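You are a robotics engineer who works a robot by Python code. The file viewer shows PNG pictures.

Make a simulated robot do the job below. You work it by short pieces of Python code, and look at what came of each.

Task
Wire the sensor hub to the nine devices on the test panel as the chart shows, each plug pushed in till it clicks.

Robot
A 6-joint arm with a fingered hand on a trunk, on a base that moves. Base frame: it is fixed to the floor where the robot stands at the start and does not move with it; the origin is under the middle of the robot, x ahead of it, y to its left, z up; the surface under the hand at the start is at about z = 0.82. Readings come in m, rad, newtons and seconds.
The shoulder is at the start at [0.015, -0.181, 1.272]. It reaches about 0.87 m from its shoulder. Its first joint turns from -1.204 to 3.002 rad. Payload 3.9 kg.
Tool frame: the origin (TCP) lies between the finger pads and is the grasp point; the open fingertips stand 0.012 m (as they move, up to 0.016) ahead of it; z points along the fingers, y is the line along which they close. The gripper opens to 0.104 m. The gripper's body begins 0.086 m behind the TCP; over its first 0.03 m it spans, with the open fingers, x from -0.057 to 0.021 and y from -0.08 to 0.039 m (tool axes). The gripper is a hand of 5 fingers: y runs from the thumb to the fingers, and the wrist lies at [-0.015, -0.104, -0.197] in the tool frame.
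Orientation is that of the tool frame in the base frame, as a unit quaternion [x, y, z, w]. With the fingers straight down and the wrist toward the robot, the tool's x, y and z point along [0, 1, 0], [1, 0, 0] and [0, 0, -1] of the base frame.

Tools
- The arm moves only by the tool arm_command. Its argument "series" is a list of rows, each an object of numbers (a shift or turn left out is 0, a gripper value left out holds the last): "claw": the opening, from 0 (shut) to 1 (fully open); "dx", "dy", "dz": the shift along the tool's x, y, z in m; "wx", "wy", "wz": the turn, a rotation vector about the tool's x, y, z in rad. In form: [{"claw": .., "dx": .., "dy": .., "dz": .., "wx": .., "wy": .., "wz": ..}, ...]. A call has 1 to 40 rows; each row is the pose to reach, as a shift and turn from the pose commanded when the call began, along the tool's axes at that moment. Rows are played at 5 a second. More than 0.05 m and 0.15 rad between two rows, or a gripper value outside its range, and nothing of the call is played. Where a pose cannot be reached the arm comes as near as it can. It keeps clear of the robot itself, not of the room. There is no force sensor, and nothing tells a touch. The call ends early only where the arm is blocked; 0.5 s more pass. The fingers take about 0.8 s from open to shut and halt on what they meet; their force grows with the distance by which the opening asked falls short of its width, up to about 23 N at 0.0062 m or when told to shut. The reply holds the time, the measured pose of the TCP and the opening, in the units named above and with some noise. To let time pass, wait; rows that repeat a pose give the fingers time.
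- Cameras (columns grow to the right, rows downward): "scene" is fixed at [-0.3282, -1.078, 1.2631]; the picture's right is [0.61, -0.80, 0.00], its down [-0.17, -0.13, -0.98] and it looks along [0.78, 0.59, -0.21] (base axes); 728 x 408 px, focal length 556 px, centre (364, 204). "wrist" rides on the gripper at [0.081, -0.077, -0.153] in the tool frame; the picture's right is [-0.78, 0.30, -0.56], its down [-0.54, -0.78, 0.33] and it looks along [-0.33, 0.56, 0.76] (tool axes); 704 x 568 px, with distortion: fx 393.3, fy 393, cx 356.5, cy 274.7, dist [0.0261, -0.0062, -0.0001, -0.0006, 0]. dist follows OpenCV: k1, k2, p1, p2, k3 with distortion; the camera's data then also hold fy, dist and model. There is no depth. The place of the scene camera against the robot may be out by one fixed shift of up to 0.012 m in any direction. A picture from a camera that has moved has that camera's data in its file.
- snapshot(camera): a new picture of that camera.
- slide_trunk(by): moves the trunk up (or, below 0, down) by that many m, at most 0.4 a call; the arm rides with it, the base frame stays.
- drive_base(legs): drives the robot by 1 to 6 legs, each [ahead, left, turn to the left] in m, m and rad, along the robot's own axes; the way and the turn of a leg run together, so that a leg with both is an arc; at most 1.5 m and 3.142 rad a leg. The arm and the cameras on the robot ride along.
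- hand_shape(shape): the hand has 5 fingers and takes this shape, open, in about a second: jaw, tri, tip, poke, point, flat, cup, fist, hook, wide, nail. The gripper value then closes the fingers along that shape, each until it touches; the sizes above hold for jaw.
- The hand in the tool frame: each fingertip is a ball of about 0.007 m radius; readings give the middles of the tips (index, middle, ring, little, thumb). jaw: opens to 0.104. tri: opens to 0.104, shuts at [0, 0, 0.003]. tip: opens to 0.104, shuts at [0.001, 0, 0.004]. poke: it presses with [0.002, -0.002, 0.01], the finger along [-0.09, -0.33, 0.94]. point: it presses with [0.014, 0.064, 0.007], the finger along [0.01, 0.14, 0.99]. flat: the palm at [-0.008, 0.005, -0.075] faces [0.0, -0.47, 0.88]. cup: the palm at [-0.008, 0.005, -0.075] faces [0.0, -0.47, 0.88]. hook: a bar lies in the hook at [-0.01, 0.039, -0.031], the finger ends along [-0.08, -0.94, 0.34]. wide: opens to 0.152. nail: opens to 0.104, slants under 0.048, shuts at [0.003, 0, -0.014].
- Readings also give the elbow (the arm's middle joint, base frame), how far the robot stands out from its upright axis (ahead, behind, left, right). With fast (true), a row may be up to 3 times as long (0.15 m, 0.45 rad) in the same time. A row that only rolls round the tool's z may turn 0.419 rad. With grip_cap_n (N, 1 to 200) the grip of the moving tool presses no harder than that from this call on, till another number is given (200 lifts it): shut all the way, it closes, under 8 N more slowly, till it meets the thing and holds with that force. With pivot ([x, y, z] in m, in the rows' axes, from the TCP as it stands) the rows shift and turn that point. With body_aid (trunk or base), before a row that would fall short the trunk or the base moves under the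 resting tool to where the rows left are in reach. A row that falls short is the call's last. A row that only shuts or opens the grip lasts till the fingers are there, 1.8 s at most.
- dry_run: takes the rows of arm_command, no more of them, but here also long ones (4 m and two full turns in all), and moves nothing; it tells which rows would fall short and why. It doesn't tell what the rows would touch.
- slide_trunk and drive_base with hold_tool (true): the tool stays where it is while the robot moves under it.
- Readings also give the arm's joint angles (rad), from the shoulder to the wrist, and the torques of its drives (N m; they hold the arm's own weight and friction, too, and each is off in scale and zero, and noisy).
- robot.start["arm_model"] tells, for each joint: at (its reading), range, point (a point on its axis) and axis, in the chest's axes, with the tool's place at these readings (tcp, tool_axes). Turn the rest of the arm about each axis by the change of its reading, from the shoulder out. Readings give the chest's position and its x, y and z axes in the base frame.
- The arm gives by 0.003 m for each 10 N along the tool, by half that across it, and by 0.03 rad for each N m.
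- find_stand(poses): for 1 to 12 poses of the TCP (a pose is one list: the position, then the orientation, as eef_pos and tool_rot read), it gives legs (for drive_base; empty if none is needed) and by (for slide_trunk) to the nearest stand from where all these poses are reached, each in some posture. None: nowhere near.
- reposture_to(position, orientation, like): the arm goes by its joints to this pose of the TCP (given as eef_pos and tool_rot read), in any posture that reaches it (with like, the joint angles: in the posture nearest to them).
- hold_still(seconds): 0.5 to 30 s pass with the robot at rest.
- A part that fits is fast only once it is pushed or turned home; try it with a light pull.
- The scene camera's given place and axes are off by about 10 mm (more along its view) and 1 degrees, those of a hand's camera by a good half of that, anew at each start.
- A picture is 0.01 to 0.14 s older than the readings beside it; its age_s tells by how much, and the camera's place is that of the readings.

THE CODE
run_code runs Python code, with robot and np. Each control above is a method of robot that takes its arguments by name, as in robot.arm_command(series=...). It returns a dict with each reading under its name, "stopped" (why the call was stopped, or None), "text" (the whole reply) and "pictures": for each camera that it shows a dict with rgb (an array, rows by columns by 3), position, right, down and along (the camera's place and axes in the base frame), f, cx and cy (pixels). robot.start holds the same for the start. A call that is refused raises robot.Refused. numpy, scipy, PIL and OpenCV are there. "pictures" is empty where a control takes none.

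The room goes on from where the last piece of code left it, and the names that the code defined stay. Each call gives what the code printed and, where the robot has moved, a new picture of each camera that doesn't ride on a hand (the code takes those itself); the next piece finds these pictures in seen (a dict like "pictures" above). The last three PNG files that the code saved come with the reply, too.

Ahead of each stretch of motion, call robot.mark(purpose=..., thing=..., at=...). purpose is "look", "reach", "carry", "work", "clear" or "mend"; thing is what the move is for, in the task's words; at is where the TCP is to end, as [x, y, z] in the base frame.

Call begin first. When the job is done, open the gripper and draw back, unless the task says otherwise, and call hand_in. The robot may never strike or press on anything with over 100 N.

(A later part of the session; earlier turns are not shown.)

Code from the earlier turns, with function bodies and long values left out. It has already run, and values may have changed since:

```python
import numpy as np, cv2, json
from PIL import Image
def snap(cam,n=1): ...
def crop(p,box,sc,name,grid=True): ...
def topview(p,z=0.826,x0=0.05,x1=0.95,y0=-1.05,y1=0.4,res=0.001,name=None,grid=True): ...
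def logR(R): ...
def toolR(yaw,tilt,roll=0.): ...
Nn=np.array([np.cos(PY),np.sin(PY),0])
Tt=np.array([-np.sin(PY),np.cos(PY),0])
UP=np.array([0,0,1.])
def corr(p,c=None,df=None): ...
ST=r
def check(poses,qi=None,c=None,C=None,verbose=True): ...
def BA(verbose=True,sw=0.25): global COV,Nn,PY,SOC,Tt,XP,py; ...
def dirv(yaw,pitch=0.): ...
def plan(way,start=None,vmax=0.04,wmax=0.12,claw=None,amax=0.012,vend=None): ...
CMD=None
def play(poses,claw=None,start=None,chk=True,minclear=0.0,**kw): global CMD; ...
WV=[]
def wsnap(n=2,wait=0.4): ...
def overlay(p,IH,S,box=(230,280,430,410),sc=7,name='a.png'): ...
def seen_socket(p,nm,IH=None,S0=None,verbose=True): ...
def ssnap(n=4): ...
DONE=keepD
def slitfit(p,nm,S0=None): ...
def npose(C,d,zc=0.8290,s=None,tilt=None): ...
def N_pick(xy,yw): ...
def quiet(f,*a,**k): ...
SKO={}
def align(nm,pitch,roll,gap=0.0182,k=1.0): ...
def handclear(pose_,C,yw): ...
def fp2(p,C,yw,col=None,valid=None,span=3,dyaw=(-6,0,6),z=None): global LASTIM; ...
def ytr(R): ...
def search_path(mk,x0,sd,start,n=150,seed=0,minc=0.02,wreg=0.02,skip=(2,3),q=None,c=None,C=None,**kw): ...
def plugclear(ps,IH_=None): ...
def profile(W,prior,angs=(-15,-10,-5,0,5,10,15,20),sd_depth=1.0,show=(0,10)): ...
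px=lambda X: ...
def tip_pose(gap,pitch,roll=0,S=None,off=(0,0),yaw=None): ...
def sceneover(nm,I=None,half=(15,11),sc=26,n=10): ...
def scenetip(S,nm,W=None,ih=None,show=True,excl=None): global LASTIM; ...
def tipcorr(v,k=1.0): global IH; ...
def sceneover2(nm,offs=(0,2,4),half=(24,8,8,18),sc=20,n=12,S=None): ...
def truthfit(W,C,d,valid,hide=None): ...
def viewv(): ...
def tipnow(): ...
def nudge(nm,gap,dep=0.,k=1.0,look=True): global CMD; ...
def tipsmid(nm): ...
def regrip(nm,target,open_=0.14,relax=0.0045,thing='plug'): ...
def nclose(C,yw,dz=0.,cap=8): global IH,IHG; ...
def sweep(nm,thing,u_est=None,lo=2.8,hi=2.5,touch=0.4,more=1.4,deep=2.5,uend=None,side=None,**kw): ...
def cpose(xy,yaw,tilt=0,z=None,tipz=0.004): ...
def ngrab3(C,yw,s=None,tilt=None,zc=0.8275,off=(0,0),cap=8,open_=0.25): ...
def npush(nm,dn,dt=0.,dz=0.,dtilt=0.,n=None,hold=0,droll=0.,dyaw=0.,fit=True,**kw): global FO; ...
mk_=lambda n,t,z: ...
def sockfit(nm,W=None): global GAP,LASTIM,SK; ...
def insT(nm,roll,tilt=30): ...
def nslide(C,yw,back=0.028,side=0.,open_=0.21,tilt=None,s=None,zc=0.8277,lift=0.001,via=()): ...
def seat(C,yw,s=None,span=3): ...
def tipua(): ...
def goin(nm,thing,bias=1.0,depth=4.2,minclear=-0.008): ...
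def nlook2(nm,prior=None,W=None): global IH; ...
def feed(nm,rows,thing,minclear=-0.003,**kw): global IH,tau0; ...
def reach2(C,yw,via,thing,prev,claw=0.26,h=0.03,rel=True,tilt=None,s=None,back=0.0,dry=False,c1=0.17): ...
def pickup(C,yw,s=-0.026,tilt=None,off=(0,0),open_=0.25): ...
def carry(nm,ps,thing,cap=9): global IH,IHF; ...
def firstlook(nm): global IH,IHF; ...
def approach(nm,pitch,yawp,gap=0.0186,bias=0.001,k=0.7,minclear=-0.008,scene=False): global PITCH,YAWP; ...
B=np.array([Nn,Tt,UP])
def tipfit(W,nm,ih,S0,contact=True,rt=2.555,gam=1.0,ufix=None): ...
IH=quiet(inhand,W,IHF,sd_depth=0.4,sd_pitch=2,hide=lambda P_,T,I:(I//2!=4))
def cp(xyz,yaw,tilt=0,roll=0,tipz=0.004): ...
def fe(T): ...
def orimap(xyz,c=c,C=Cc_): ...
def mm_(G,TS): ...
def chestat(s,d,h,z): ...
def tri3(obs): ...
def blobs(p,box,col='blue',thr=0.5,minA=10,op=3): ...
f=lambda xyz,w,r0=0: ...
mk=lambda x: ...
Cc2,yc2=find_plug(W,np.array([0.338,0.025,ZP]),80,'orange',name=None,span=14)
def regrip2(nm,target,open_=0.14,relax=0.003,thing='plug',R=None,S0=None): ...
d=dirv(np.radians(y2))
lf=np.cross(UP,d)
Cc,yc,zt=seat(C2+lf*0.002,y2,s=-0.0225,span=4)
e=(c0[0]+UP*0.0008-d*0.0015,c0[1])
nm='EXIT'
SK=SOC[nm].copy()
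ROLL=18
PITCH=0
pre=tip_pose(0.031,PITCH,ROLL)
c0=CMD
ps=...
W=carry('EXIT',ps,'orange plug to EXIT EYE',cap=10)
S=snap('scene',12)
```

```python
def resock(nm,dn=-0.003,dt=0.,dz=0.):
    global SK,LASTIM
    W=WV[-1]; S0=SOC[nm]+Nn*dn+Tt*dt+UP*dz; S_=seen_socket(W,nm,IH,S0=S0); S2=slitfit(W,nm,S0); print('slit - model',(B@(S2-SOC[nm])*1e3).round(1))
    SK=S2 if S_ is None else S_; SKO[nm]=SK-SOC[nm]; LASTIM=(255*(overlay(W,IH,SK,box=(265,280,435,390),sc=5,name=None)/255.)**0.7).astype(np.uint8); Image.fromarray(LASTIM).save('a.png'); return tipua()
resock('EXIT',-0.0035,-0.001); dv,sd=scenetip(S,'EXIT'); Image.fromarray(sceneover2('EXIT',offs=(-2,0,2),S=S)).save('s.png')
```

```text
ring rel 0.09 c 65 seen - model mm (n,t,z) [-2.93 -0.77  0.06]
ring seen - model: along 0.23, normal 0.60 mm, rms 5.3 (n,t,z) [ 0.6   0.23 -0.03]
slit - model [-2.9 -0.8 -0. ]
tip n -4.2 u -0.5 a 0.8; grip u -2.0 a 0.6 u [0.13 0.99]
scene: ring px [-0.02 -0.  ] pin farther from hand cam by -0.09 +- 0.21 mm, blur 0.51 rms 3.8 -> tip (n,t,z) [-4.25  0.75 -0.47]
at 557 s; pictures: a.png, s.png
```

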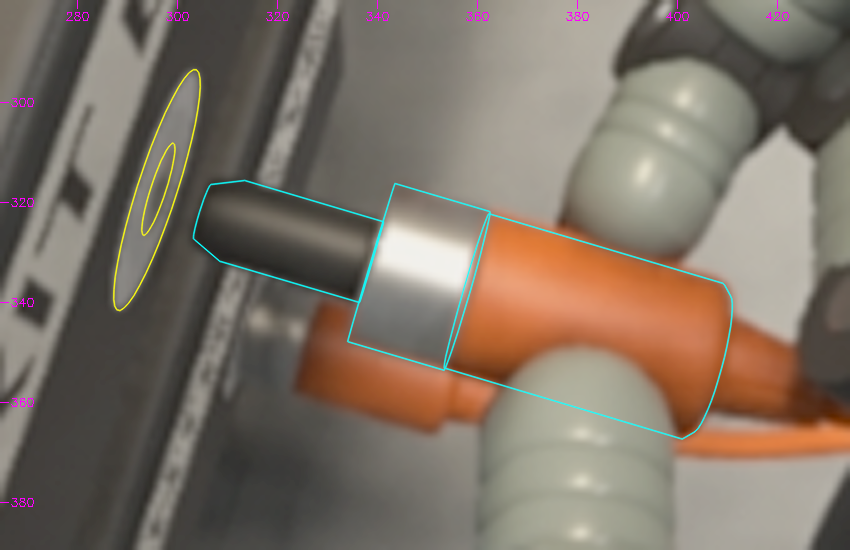

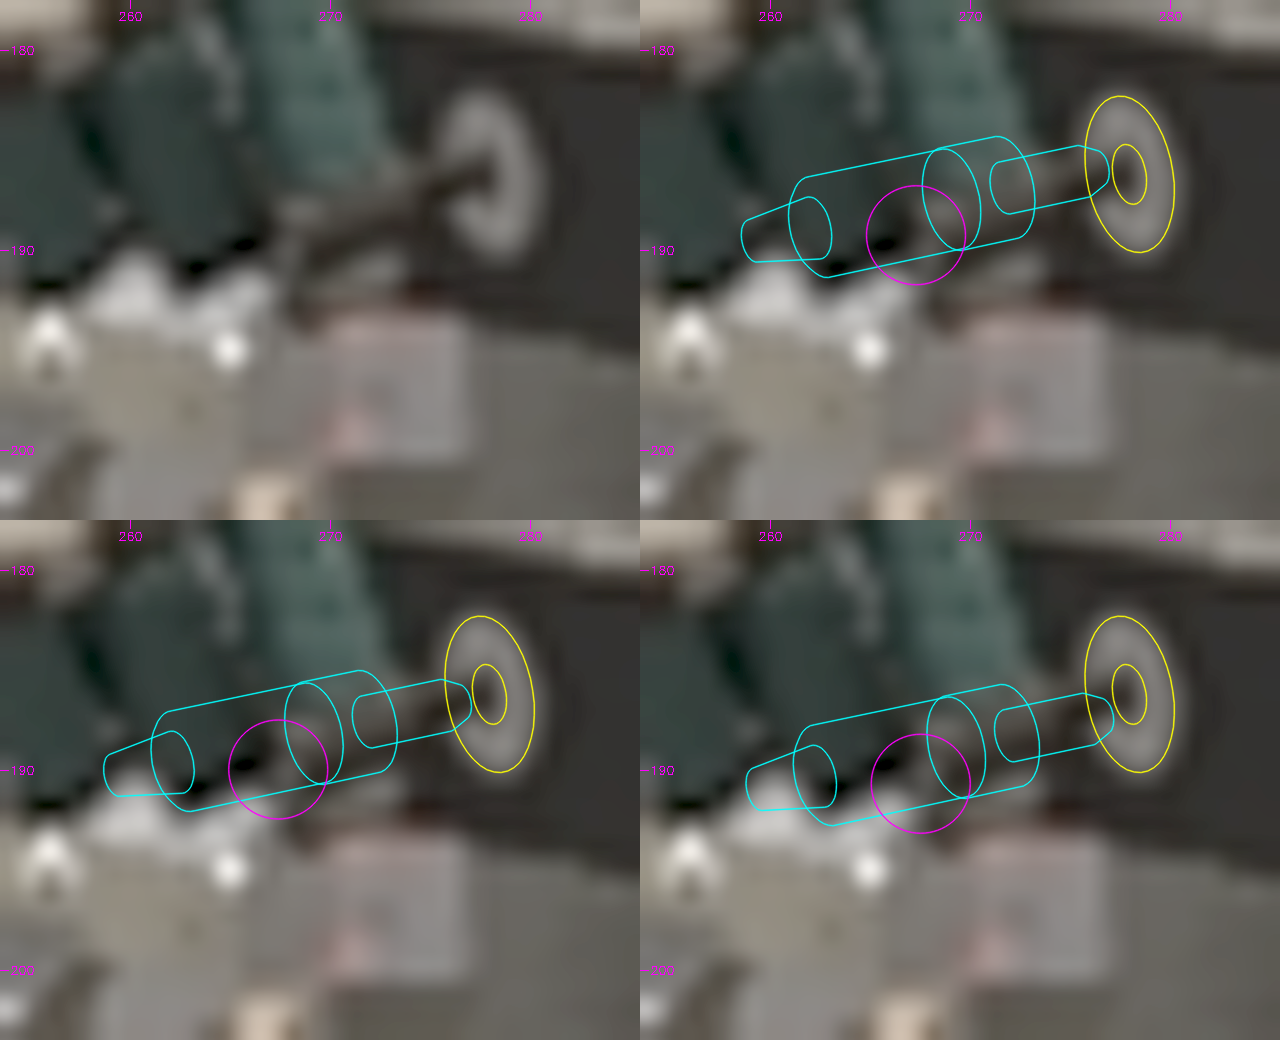

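```python
_=goin('EXIT','orange plug into EXIT EYE',bias=0.0,depth=4.6)
```

```text
tip n -4.2 u -0.5 a 0.8; grip u -2.0 a 0.6 u [0.13 0.99]
force [1.  0.6 1.1] pose err [1.  0.2 1.3] clear (0.03, 'EXIT', 11, 0)
t 559.0 plug z 0.9911 tips above plug 2.4 3.2 tips s -22.4 y plug 0.2 tips 11.5 -13.3 level at tilt 26.7 yaw 4.1 reading 9.4
rings [] score 52 socket - model [-2.9 -0.8  0.1]
collar (n,t,z) mm [-10.64   0.26   1.3 ] tip [5.35 0.51 1.83] yaw,pitch deg [0.92 1.91]
tip n 5.3 u 1.9 a 0.3; grip u 0.4 a -0.2 u [0.13 0.99]
at 559 s; pictures: scene, a.png
```

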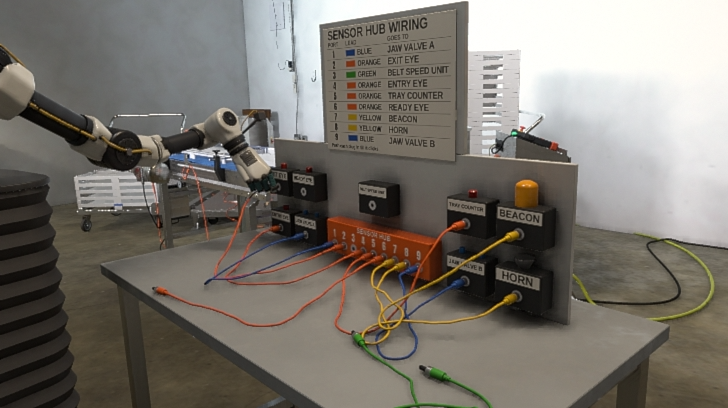

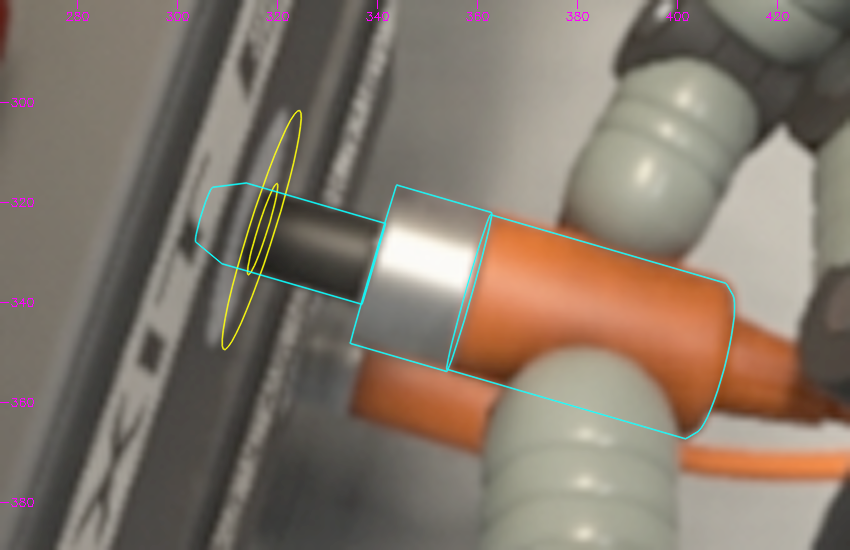

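```python
npush('EXIT',0.007,0.0005,0.001,dtilt=0.5,n=3,claw=0,grip_cap_n=13); Image.fromarray(LASTIM).save('a.png'); print((np.array(ST['fingertips'])[[0,4]]*1e3).round(1),ST['joint angles'])
```

```text
t 559.8 force [5.2 0.2 1.2] pose err [ 0.9  0.  -1.3] clear (0.022, 'EXIT', 11, 0)
gap 3.9 (colour 4.1) slant -0.6 (nose toward t 0.99 z -0.13) side -0.2 tips mid (n,t,z) [-25.2  -0.7   2. ] rings 0
[[  3.5  11.9 -14.1]
 [  3.2 -12.2 -15.2]] [0.942, -0.171, 0.0, 0.714, -0.586, -1.428, 2.176]
at 560 s; pictures: scene, a.png
```

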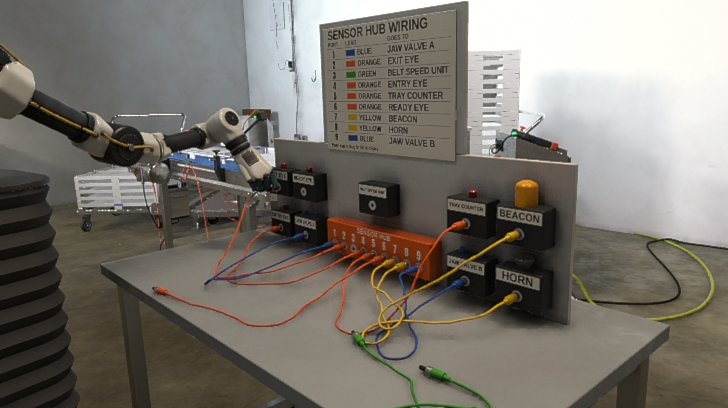

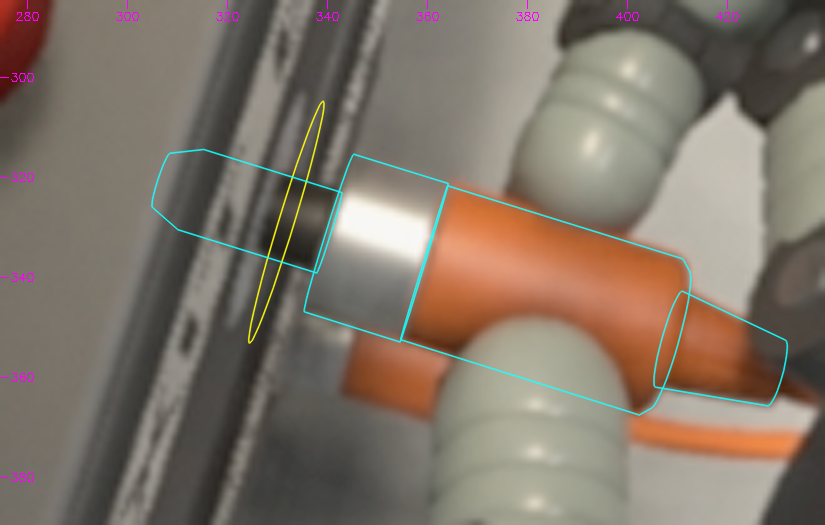

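```python
npush('EXIT',0.0112,-0.0003,0.0003,n=3,claw=0,grip_cap_n=23); W=WV[-1]; im=crop(W,(290,280,430,385),7,None); Image.fromarray((255*(im/255.)**0.6).astype(np.uint8)).save('a.png'); print((np.array(ST['fingertips'])[[0,4]]*1e3).round(1),ST['joint angles'])
```

```text
t 560.6 force [10.1 -0.9  1.5] pose err [-3.5 -0.2 -1.6] clear (0.015, 'EXIT', 11, 0)
gap -1.0 (colour -0.9) slant 1.0 (nose toward t 0.99 z -0.12) side -0.2 tips mid (n,t,z) [-19.8  -1.2   1.4] rings 0
[[  2.6  12.1 -13. ]
 [  1.  -12.  -16.7]] [0.991, -0.162, 0.0, 0.618, -0.578, -1.389, 2.201]
at 561 s; pictures: scene, a.png
```

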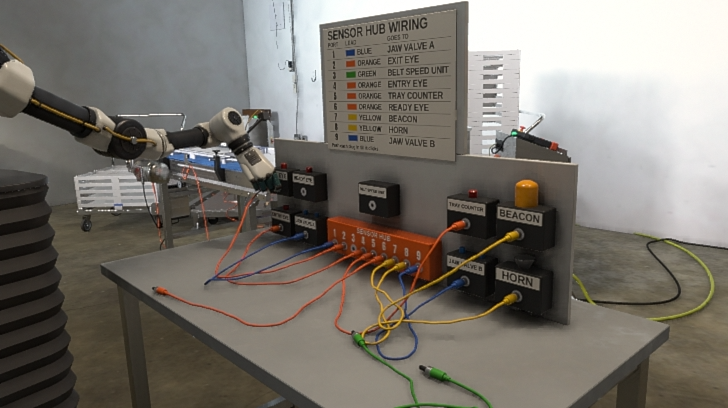

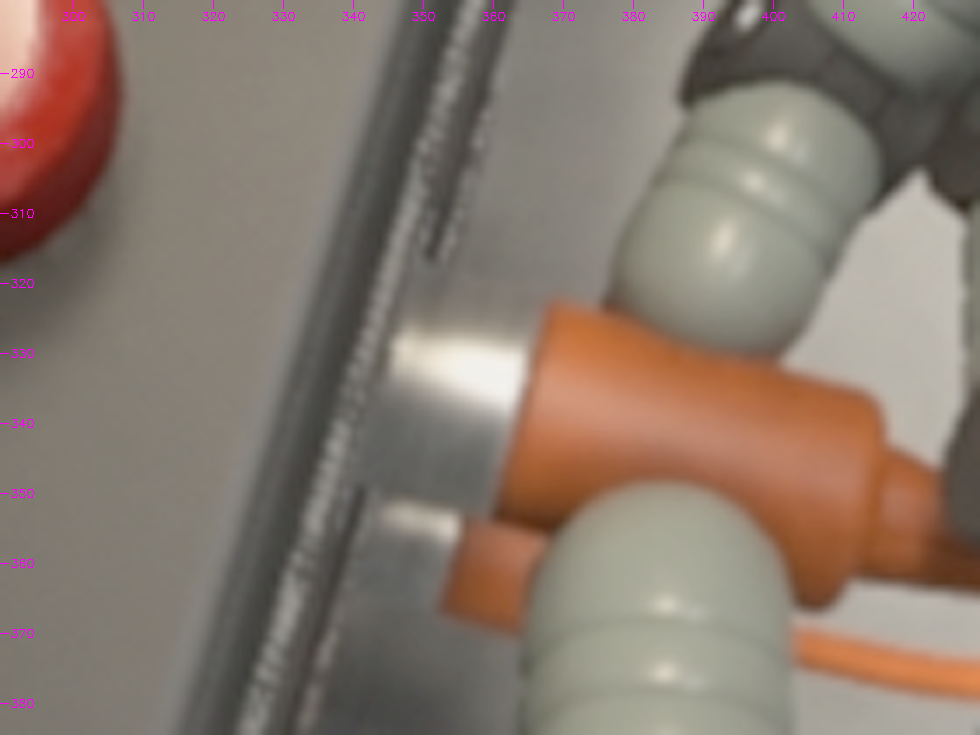

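```python
npush('EXIT',-0.0098,0.0,-0.0003,n=2,claw=0,grip_cap_n=16); W=wsnap(n=3,wait=0); im=crop(W,(290,280,430,385),7,None); Image.fromarray((255*(im/255.)**0.6).astype(np.uint8)).save('a.png')
S=ssnap(6); topview(corr(S),z=0.826,x0=0.15,x1=0.85,y0=-0.85,y1=0.3,res=0.0009,name='t.png')
```

```text
t 561.5 force [-6.3 -0.   3.8] pose err [ 3.3  0.2 -1.1] clear (0.019, 'EXIT', 11, 0)
gap -0.9 (colour -0.9) slant -0.4 (nose toward t 0.99 z -0.13) side 0.1 tips mid (n,t,z) [-20.8  -0.4   1.9] rings 0
at 561 s; pictures: scene, a.png, t.png
```

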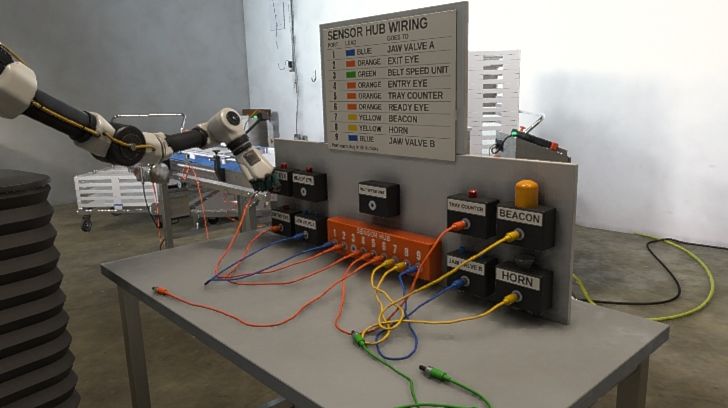

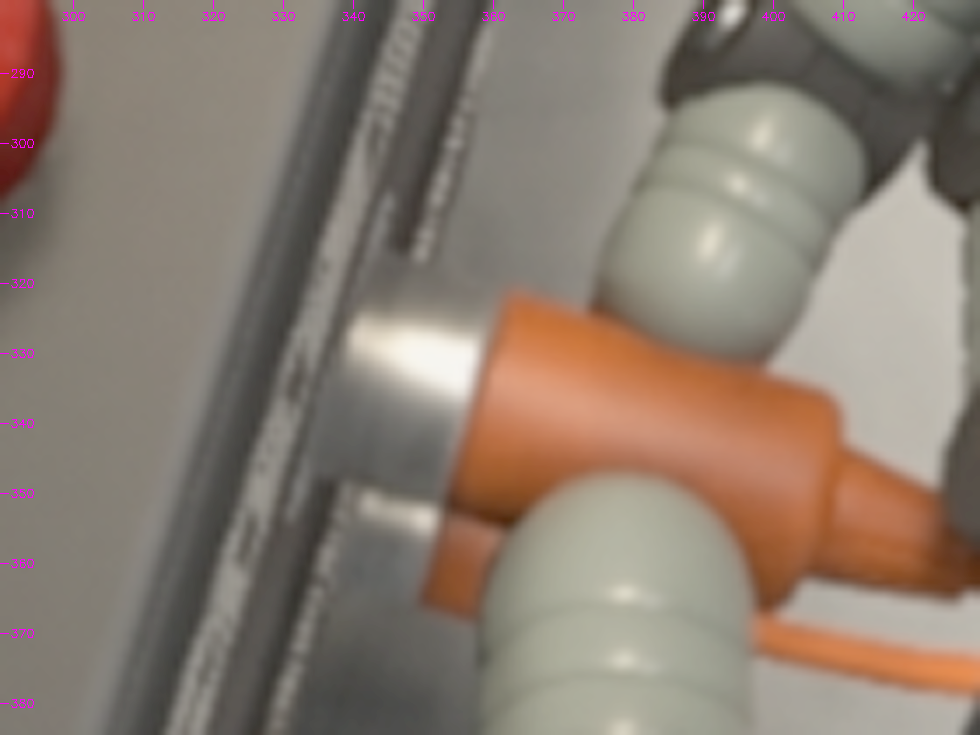

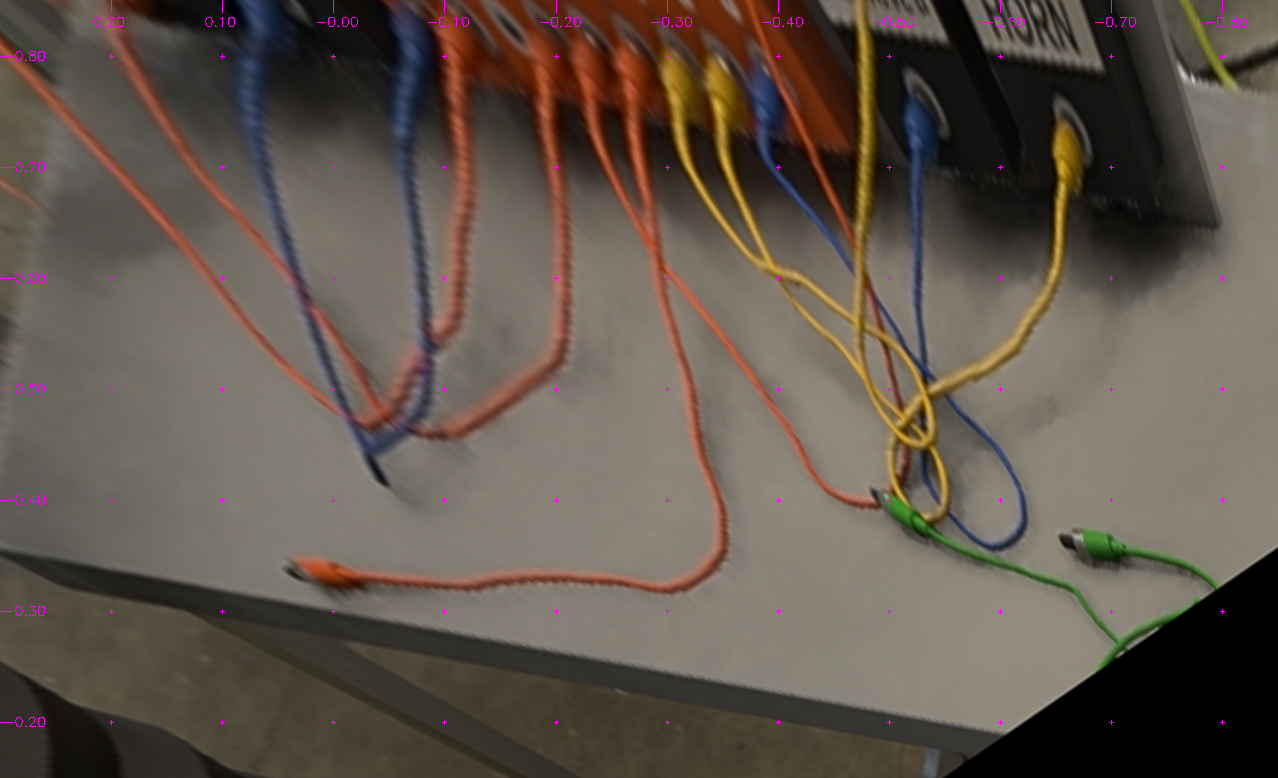

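```python
DONE.append('EXIT')
c0=CMD; a=(c0[0]+Nn*0.003,c0[1]); first=(a[0]-Nn*0.018-a[1][:,2]*0.035,a[1]); d=dirv(np.radians(yc2)); gp,gR=npose(Cc2,d)
mk=lambda x:[first,(np.array(x[:3]),toolR(x[3],x[4],x[5])),(gp+UP*x[6]+np.array([x[7],x[8],0]),toolR(x[9],29,x[10])),(gp+UP*0.036,gR)]
ps,x=search_path(mk,[0.53,0.05,0.99,40,25,10,0.075,0.02,0.0,85,3],[0.03,0.03,0.01,12,6,8,0.008,0.01,0.01,4,4],a,n=160,vmax=0.04,wmax=0.145,vend=0.009)
for T in N_pick(Cc2,yc2): print(check([T],qi=check(ps,verbose=False)['q'],verbose=False))
```

```text
cost 0.58 [ 0.545  0.025  0.989 45.819 28.041  1.515  0.069  0.023  0.009 81.18   4.025] 19 rows
{'err': 0.0001, 'margin': 0.22, 'sv': 0.05, 'jump': 0.2, 'clear': (0.02, 'plug EXIT', 9, 0), 'q': array([-0.78,  0.91,  0.  ,  2.15,  0.76, -0.42,  0.59])}
{'err': 0.0, 'margin': 0.46, 'sv': 0.07, 'jump': 0.0, 'clear': (-0.006, 'table', 4, 0), 'q': array([-0.68,  0.75,  0.  ,  2.05,  0.9 , -0.5 ,  0.33])}
{'err': 0.0, 'margin': 0.32, 'sv': 0.041, 'jump': 0.0, 'clear': (0.044, 'table', 4, 0), 'q': array([-0.83,  0.98,  0.  ,  2.18,  0.66, -0.36,  0.74])}
at 561 s; pictures: none, as the robot has not moved
```

```python
def dry(poses,start):
    rows=[dict(zip(['dx','dy','dz','wx','wy','wz'],map(float,np.r_[start[1].T@(p-start[0]),logR(start[1].T@R)]))) for p,R in poses]
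    r=robot.dry_run(series=rows); print(r['text'][:600]); return r
r=dry([a]+ps+[(gp,gR)],c0)
```

```text
every row is in reach
fingertips at the last pose, as now bent (base frame): [[0.339, -0.009, 0.832], [0.325, -0.042, 0.866], [0.323, -0.059, 0.864], [0.32, -0.072, 0.863], [0.316, -0.009, 0.834]]
at 561 s; pictures: scene
```

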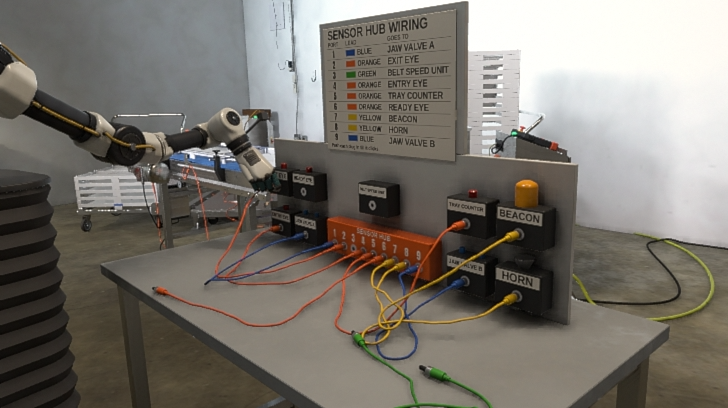

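```python
robot.mark(purpose='reach',thing='orange plug for READY EYE',at=gp.tolist())
play([a,a]+ps,start=c0,claw=[0.16,0.22,0.22,0.22]+[0.26]*(len(ps)-2),minclear=-0.01,grip_cap_n=12); W=wsnap(n=3,wait=0.3); Image.fromarray(W['rgb']).save('w.png')
Cc2,yc2=fp2(W,Cc2,yc2,span=4); Image.fromarray(LASTIM).save('a.png')
topview(corr(W),z=0.8216,x0=0.26,x1=0.42,y0=-0.08,y1=0.12,res=0.00025,name='t.png')
```

```text
t 567.3 pos [ 0.3273 -0.0056  0.8538] err mm [-1.3 -0.2  2.2] mrad [ 2.  3. -1.] gap 0.0274
plug at [0.3274 0.0145 0.8287] yaw 88.7 shift [-1.6 -0.4] inliers 85
at 567 s; pictures: scene, w.png, a.png, t.png
```

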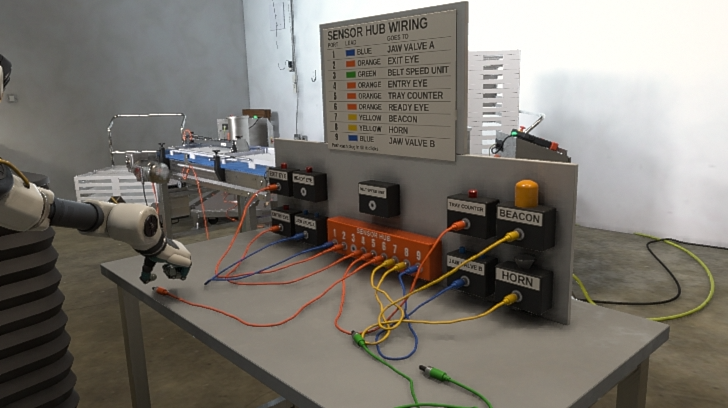

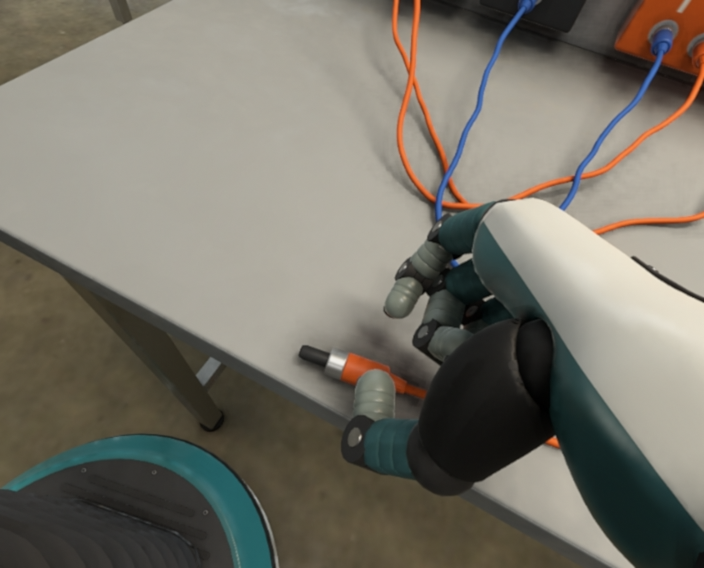

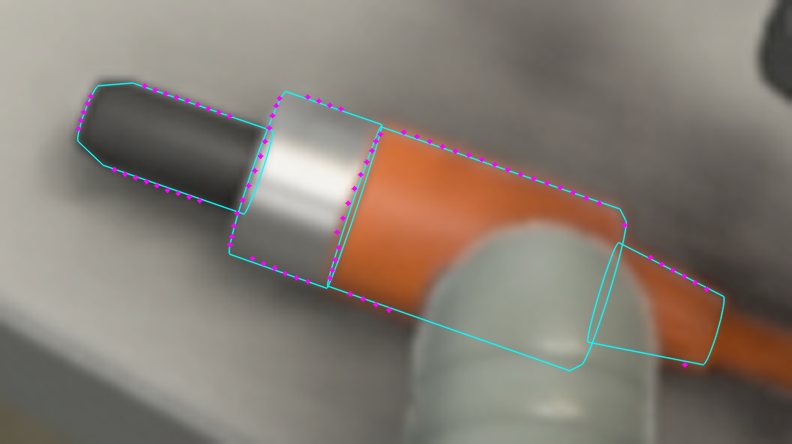

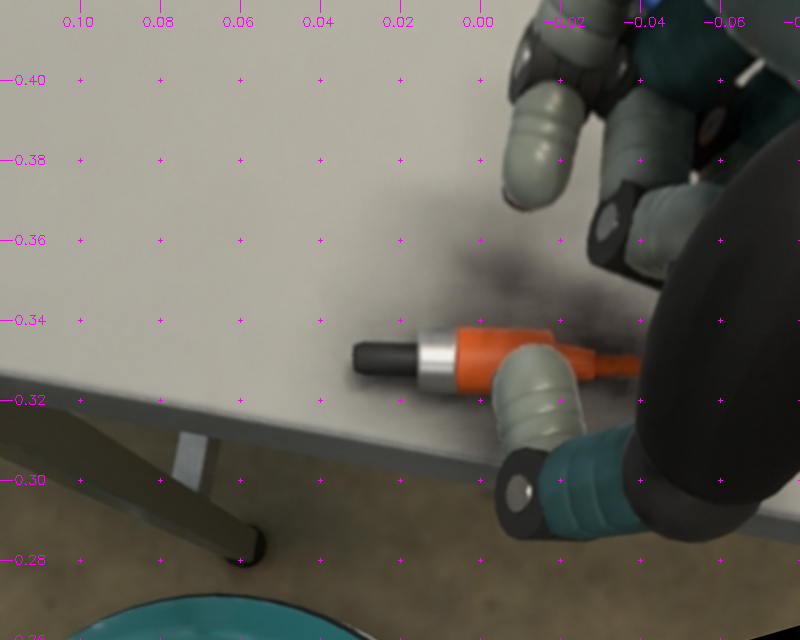

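```python
Cc,yc,zt=ngrab3(Cc2,yc2,s=-0.025,zc=0.8282,open_=0.24,off=(-0.001,-0.001))
if np.linalg.norm(Cc-Cc2)<0.0045 and zt<0.8315:
    W=nclose(Cc,yc,dz=(0.828-zt if zt>0.8292 else 0)); overlay(W,IH,SOC['p7'],box=(265,280,435,390),sc=5,name='a.png')
    nm='READY'; SK=SOC[nm].copy(); PITCH=0; YAWP=2
    for ROLL in (0,10,18): print(ROLL,[(lambda o:(o['clear'],o['margin'],o['sv']))(check([tip_pose(g,PITCH,ROLL)],qi=np.array([0.9,0,0,0.8,-0.6,-1.4,2.1]),verbose=False)) for g in (0.03,0.006,-0.008)])
else: Image.fromarray(WV[-1]['rgb']).save('w.png')
```

```text
curled tips [[-9.0, -3.0, -46.0], [-25.0, -8.0, -55.0], [-36.0, -8.0, -62.0]] pos err [-0.9  1.   2.5]
plug at [0.3266 0.0148 0.8287] yaw 88.8 shift [-0.8  0.2] inliers 89
plug - pinch (tool) [-1.4 -1.6  0.4] tips z [0.8296 0.8305]
tcp off [-0.5  1.9  0.6]
t 570.6 plug z 0.8275 tips above plug -1.2 0.9 tips s -23.2 y plug -1.5 tips 11.1 -13.7 level at tilt 28.4 yaw 1.1 reading 9.3
score 55
0 [((0.046, 'READY', 9, 0), 0.36, 0.096), ((0.022, 'READY', 9, 0), 0.37, 0.077), ((0.008, 'READY', 9, 0), 0.38, 0.063)]
10 [((0.046, 'READY', 9, 0), 0.4, 0.104), ((0.022, 'READY', 9, 0), 0.41, 0.086), ((0.008, 'READY', 9, 0), 0.42, 0.073)]
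18 [((0.046, 'READY', 9, 0), 0.44, 0.109), ((0.022, 'READY', 9, 0), 0.45, 0.091), ((0.008, 'READY', 9, 0), 0.45, 0.078)]
at 571 s; pictures: scene, a.png
```

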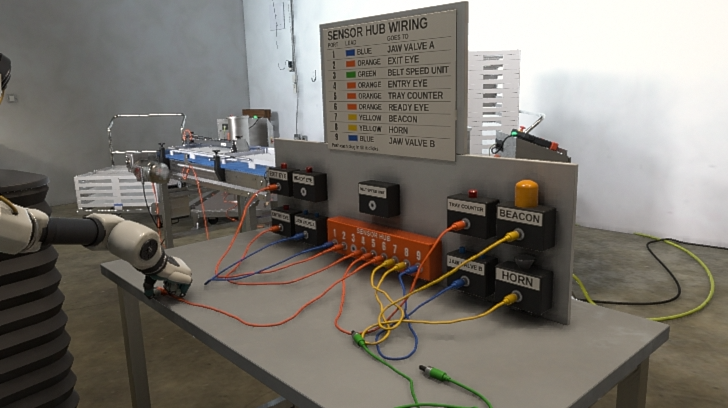

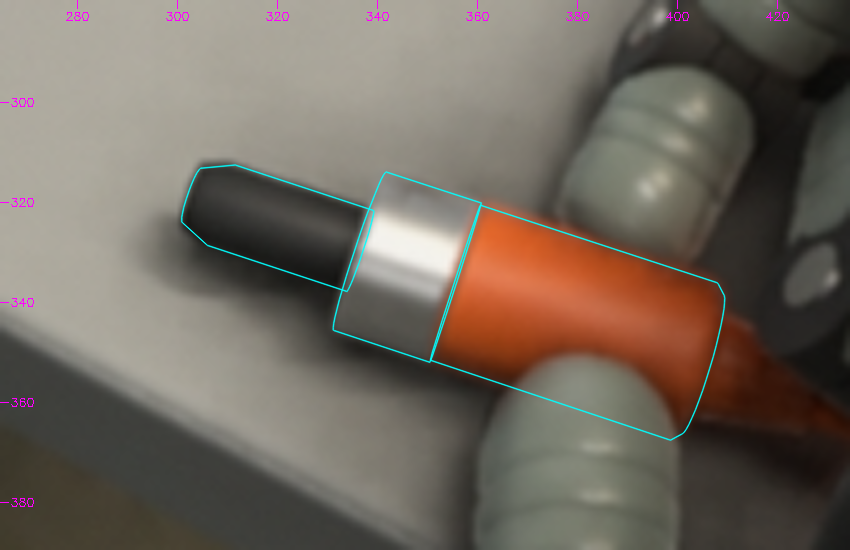

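```python
ROLL=12; PITCH=0; YAWP=1; pre=tip_pose(0.031,PITCH,ROLL); print(pre[0],ytr(pre[1]).round(1)); c0=CMD
mk=lambda x:[(c0[0]+np.array([x[0],x[1],0.035]),toolR(x[2],29,x[3])),(np.array(x[4:7]),toolR(x[7],x[8],x[9])),(pre[0]-Nn*0.03-UP*0.002,pre[1]),pre]
ps,x=search_path(mk,[0.008,0.008,86,3,0.48,0.0,0.945,52,28,8],[0.005,0.006,3,3,0.02,0.02,0.01,10,4,6],c0,n=160,vmax=0.032,wmax=0.12,amax=0.008,vend=0.006); print(plugclear(ps))
```

```text
[ 0.6942 -0.0489  0.9762] [-10.6  28.3  12. ]
cost 0.37 [ 0.01   0.008 86.237  3.345  0.485  0.006  0.943 51.533 28.845  6.578] 21 rows
{'err': 0.0001, 'margin': 0.32, 'sv': 0.076, 'jump': 0.15, 'clear': (-0.002, 'table', 4, 0), 'q': array([ 0.75,  0.01,  0.  ,  1.04, -0.53, -1.46,  1.94])}
(0.014, 'READY', 0, 20)
at 571 s; pictures: none, as the robot has not moved
```

```python
W=carry('READY',ps,'orange plug to READY EYE',cap=10)
```

```text
t 576.0 pos [ 0.6935 -0.0487  0.9791] err mm [-0.7  0.2  2.9] mrad [-1. -2.  0.] gap 0.0079
t 576.0 plug z 0.9920 tips above plug -0.4 1.0 tips s -23.3 y plug -1.8 tips 10.2 -14.4 level at tilt 22.3 yaw 2.8 reading 7.9
rings ['p3', 'READY'] score 61 socket - model [-0.1 -1.3  0.5]
collar (n,t,z) mm [-28.45   1.31   3.85] tip [-12.56   1.66   5.67] yaw,pitch deg [1.24 6.53]
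-6 [ 0.9 -0.1 -1.5  0. ] level tilt 16.8 yaw 5.3 score 61.4 {0: -0.33, 1: 0.11, 2: -0.62, 3: 0.22, 4: 0.04, 5: -0.0, 6: 0.33, 7: -0.65, 8: -0.02, 10: -0.04, 12: 0.23, 14: -0.03}
-3 [ 0.5 -0.  -1.3 -0. ] level tilt 19.5 yaw 4.0 score 59.5 {0: -0.13, 1: 0.06, 2: -0.44, 3: 0.15, 4: 0.21, 5: -0.01, 6: 0.29, 7: -0.27, 8: 1.08, 10: -0.24, 12: -0.08, 14: 0.39}
0 [-0. -0.  0.  0.] level tilt 22.3 yaw 2.8 score 61.0 {0: 0.1, 1: -0.06, 2: -0.12, 3: -0.08, 4: 0.42, 5: -0.18, 6: 0.28, 7: -0.14, 8: -1.59, 10: 0.12, 12: -0.05, 14: 0.62}
3 [-0.4 -0.   0.4  0.1] level tilt 25.0 yaw 1.5 score 59.3 {0: 0.29, 1: -0.11, 2: 0.04, 3: -0.19, 4: 0.54, 5: -0.27, 6: 0.06, 7: -0.03, 8: -0.55, 10: 0.06, 12: -0.05, 14: 0.95}
6 [-0.5 -0.1 -0.8  0.1] level tilt 27.8 yaw 0.3 score 57.3 {0: 0.27, 1: -0.12, 2: 0.05, 3: -0.18, 4: 0.51, 5: -0.26, 6: -0.28, 7: 0.15, 8: -0.02, 10: -0.2, 12: 0.03, 14: 1.43}
at 576 s; pictures: scene, a.png, w.png
```

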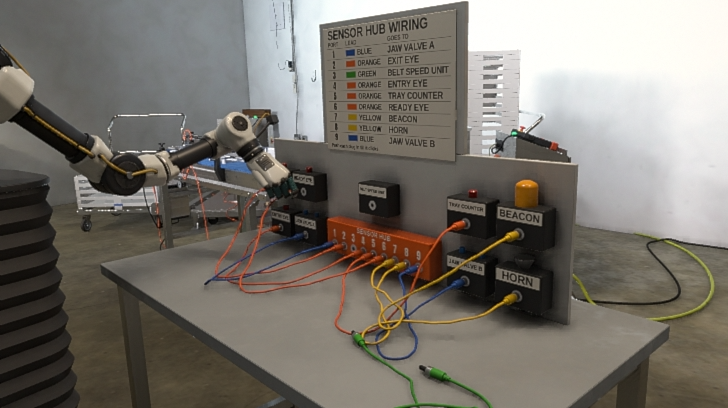

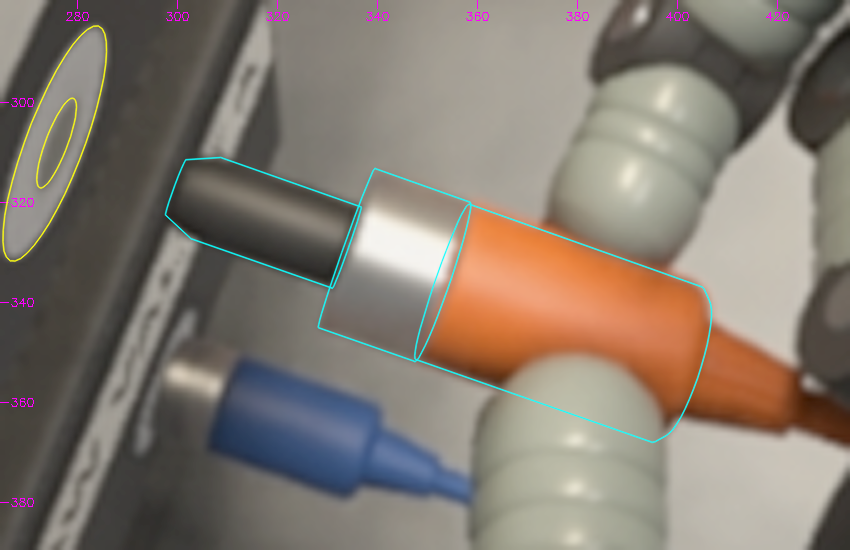

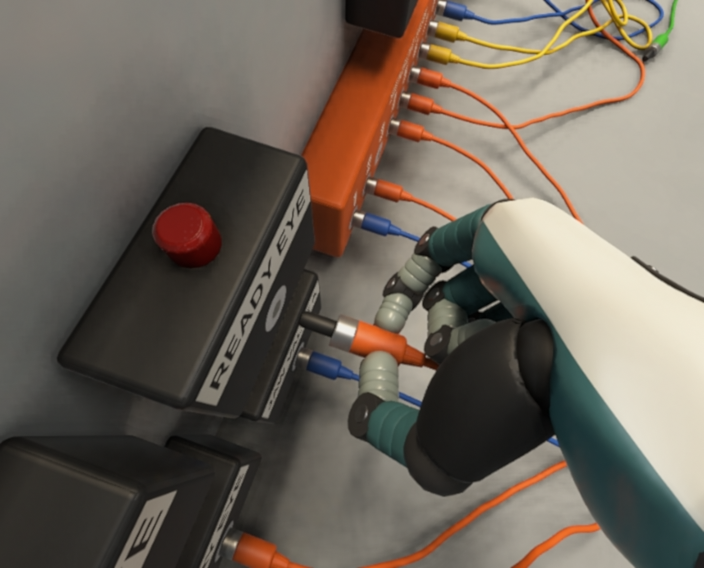

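```python
approach('READY',2.5,0.5,gap=0.0195,bias=0.0,k=0.5)
S=snap('scene',12); Image.fromarray(sceneover2('READY',offs=(-2,0,2),S=S)).save('s.png'); dv,sd=scenetip(S,'READY')
```

```text
pose err [0.3 0.1 0.3] hand [-12.7  24.4  12. ]
t 576.9 plug z 0.9894 tips above plug -0.5 1.0 tips s -23.3 y plug -1.8 tips 10.2 -14.4 level at tilt 22.1 yaw 2.6 reading 7.9
rings ['READY'] score 69 socket - model [-0.8 -1.2  0.2]
collar (n,t,z) mm [-18.59  -0.08  -0.13] tip [-2.6  -0.12  0.63] yaw,pitch deg [-0.15  2.71]
tip n -2.6 u 0.6 a -0.3; grip u -1.3 a 0.3 u [0.23 0.97]
scene: ring px [-0.05  0.02] pin farther from hand cam by 0.47 +- 0.38 mm, blur 0.44 rms 8.7 -> tip (n,t,z) [-2.58 -0.23  0.17]
at 577 s; pictures: scene, a.png, s.png
```

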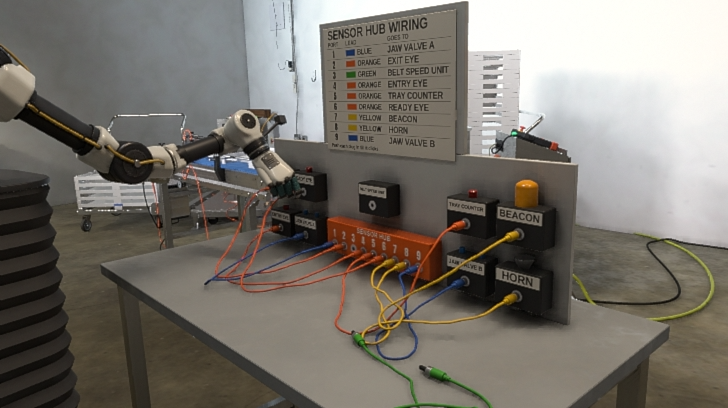

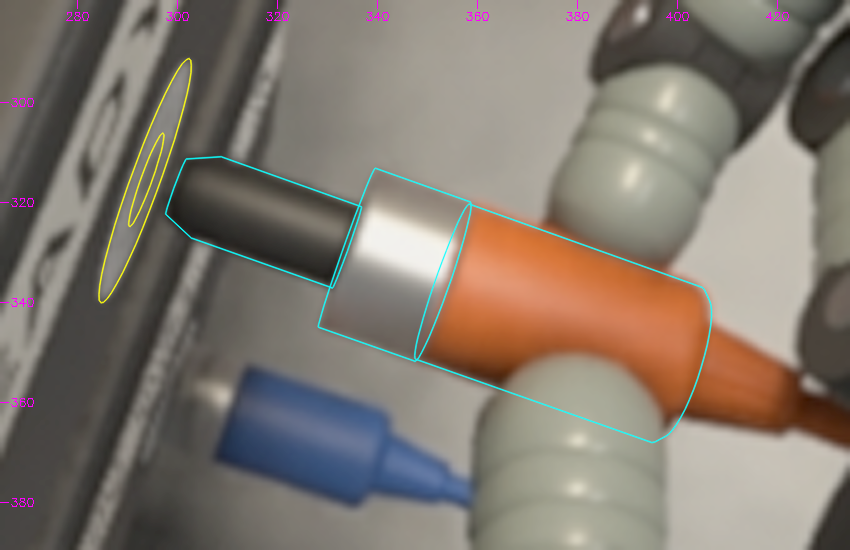

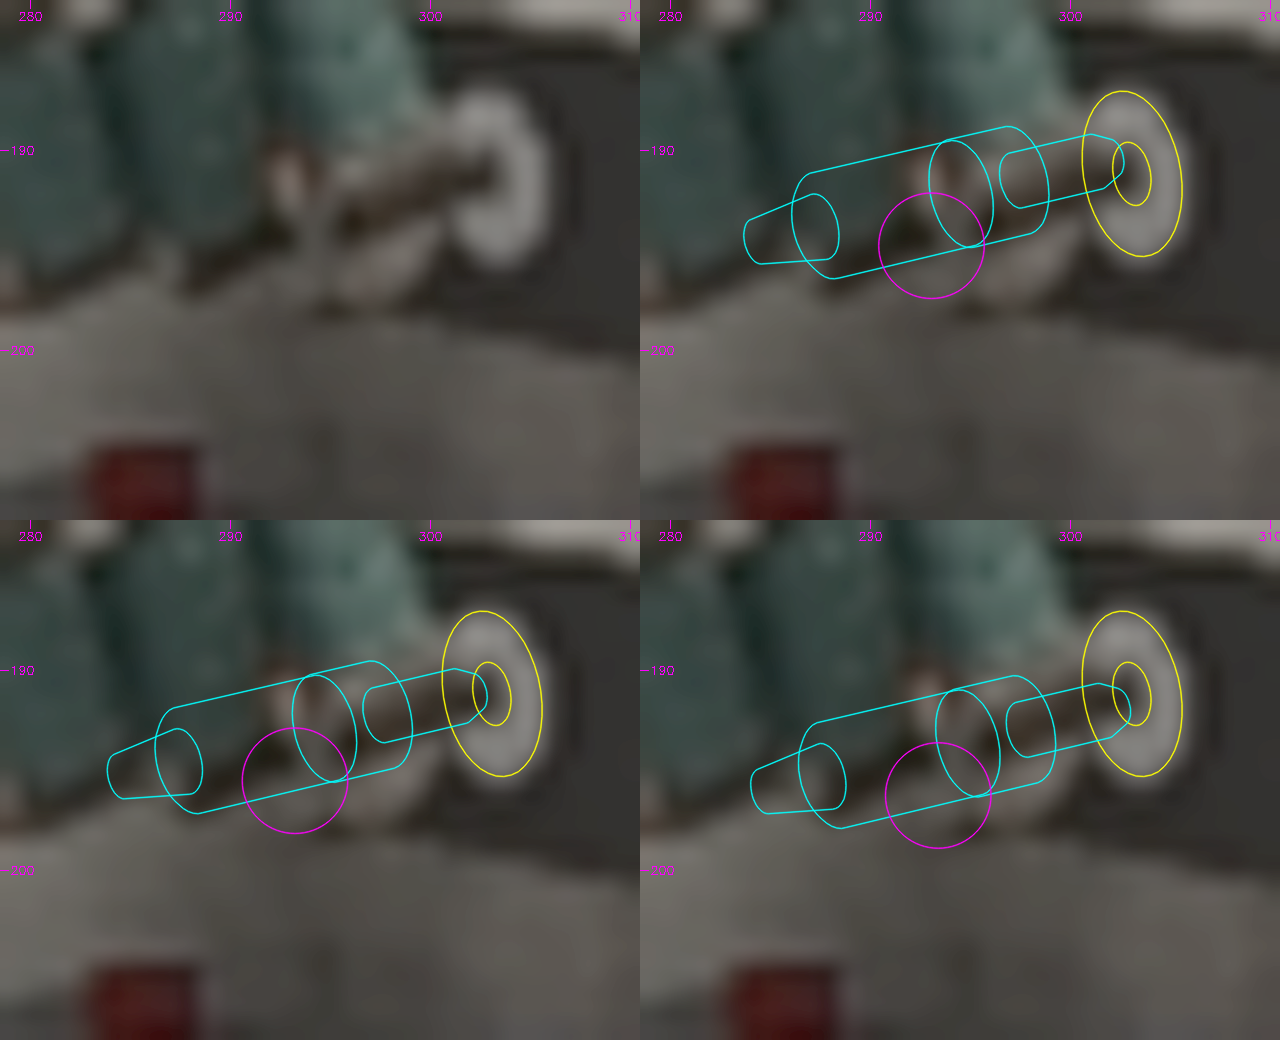

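```python
_=goin('READY','orange plug into READY EYE',bias=0.4,depth=4.6)
```

```text
tip n -2.6 u 0.6 a -0.3; grip u -1.3 a 0.3 u [0.23 0.97]
force [ 2.2 -0.7  0.7] pose err [-1.3  0.7 -0.7] clear (0.032, 'READY', 11, 0)
t 578.3 plug z 0.9893 tips above plug -0.5 1.0 tips s -23.2 y plug -1.8 tips 10.2 -14.4 level at tilt 22.0 yaw 3.4 reading 7.9
rings [] score 63 socket - model [-0.8 -1.2  0.2]
collar (n,t,z) mm [-12.77   1.03  -0.17] tip [3.21 1.18 0.65] yaw,pitch deg [0.53 2.93]
tip n 3.2 u 0.9 a 1.0; grip u -1.2 a 1.1 u [0.23 0.97]
at 578 s; pictures: scene, a.png
```

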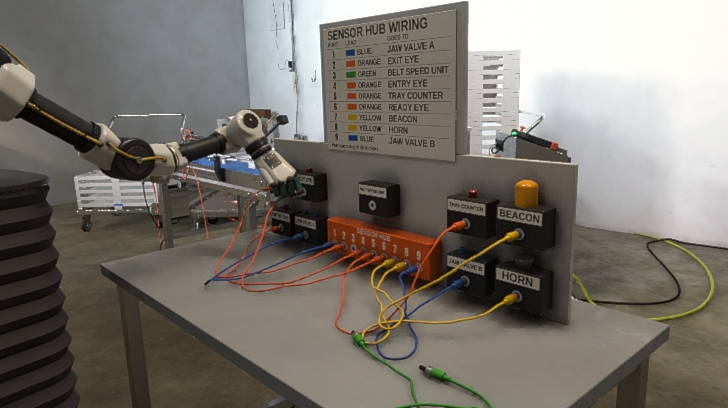

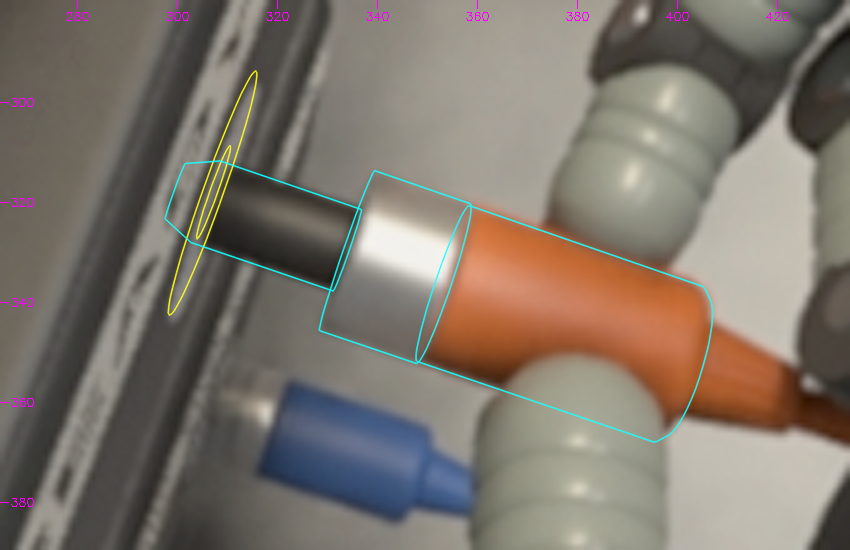

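```python
npush('READY',0.0072,0.0003,0.0016,dtilt=1.5,n=3,claw=0,grip_cap_n=13); Image.fromarray(LASTIM).save('a.png'); print((np.array(ST['fingertips'])[[0,4]]*1e3).round(1))
```

```text
t 579.4 force [ 4.1 -0.6  1.1] pose err [-1.3  0.3 -0.2] clear (0.025, 'READY', 11, 0)
gap 7.0 (colour 7.1) slant 0.4 (nose toward t 0.97 z -0.23) side 0.8 tips mid (n,t,z) [-30.3   0.7   0.7] rings 0
[[  3.    9.8 -13.4]
 [  1.6 -13.5 -15. ]]
at 579 s; pictures: scene, a.png
```

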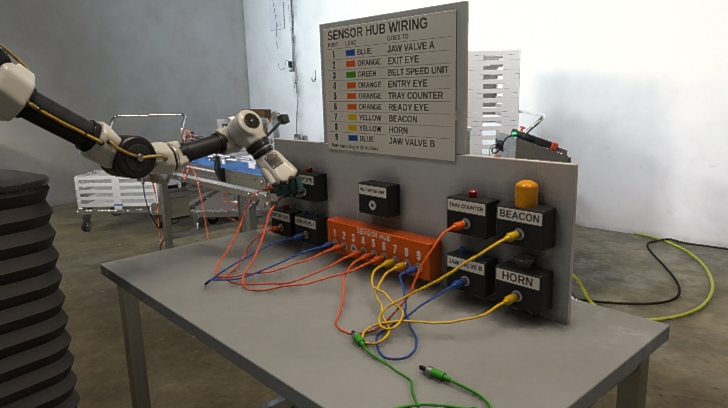

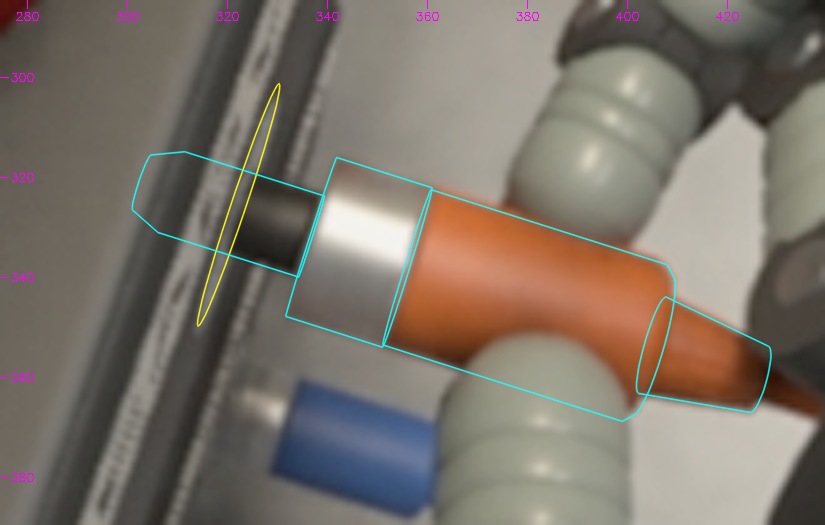

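```python
npush('READY',0.0122,0.0003,0.0003,n=3,claw=0,grip_cap_n=23); W=WV[-1]; im=crop(W,(290,280,430,385),7,None); Image.fromarray((255*(im/255.)**0.6).astype(np.uint8)).save('a.png'); print((np.array(ST['fingertips'])[[0,4]]*1e3).round(1))
```

```text
t 580.2 force [11.2 -0.1  1.4] pose err [-5.1 -0.5 -0.8] clear (0.016, 'READY', 11, 0)
gap -0.3 (colour -0.2) slant 0.2 (nose toward t 0.97 z -0.23) side 0.1 tips mid (n,t,z) [-22.1  -0.    0.4] rings 0
[[  3.    9.8 -13.4]
 [  1.4 -13.  -15.2]]
at 580 s; pictures: scene, a.png
```

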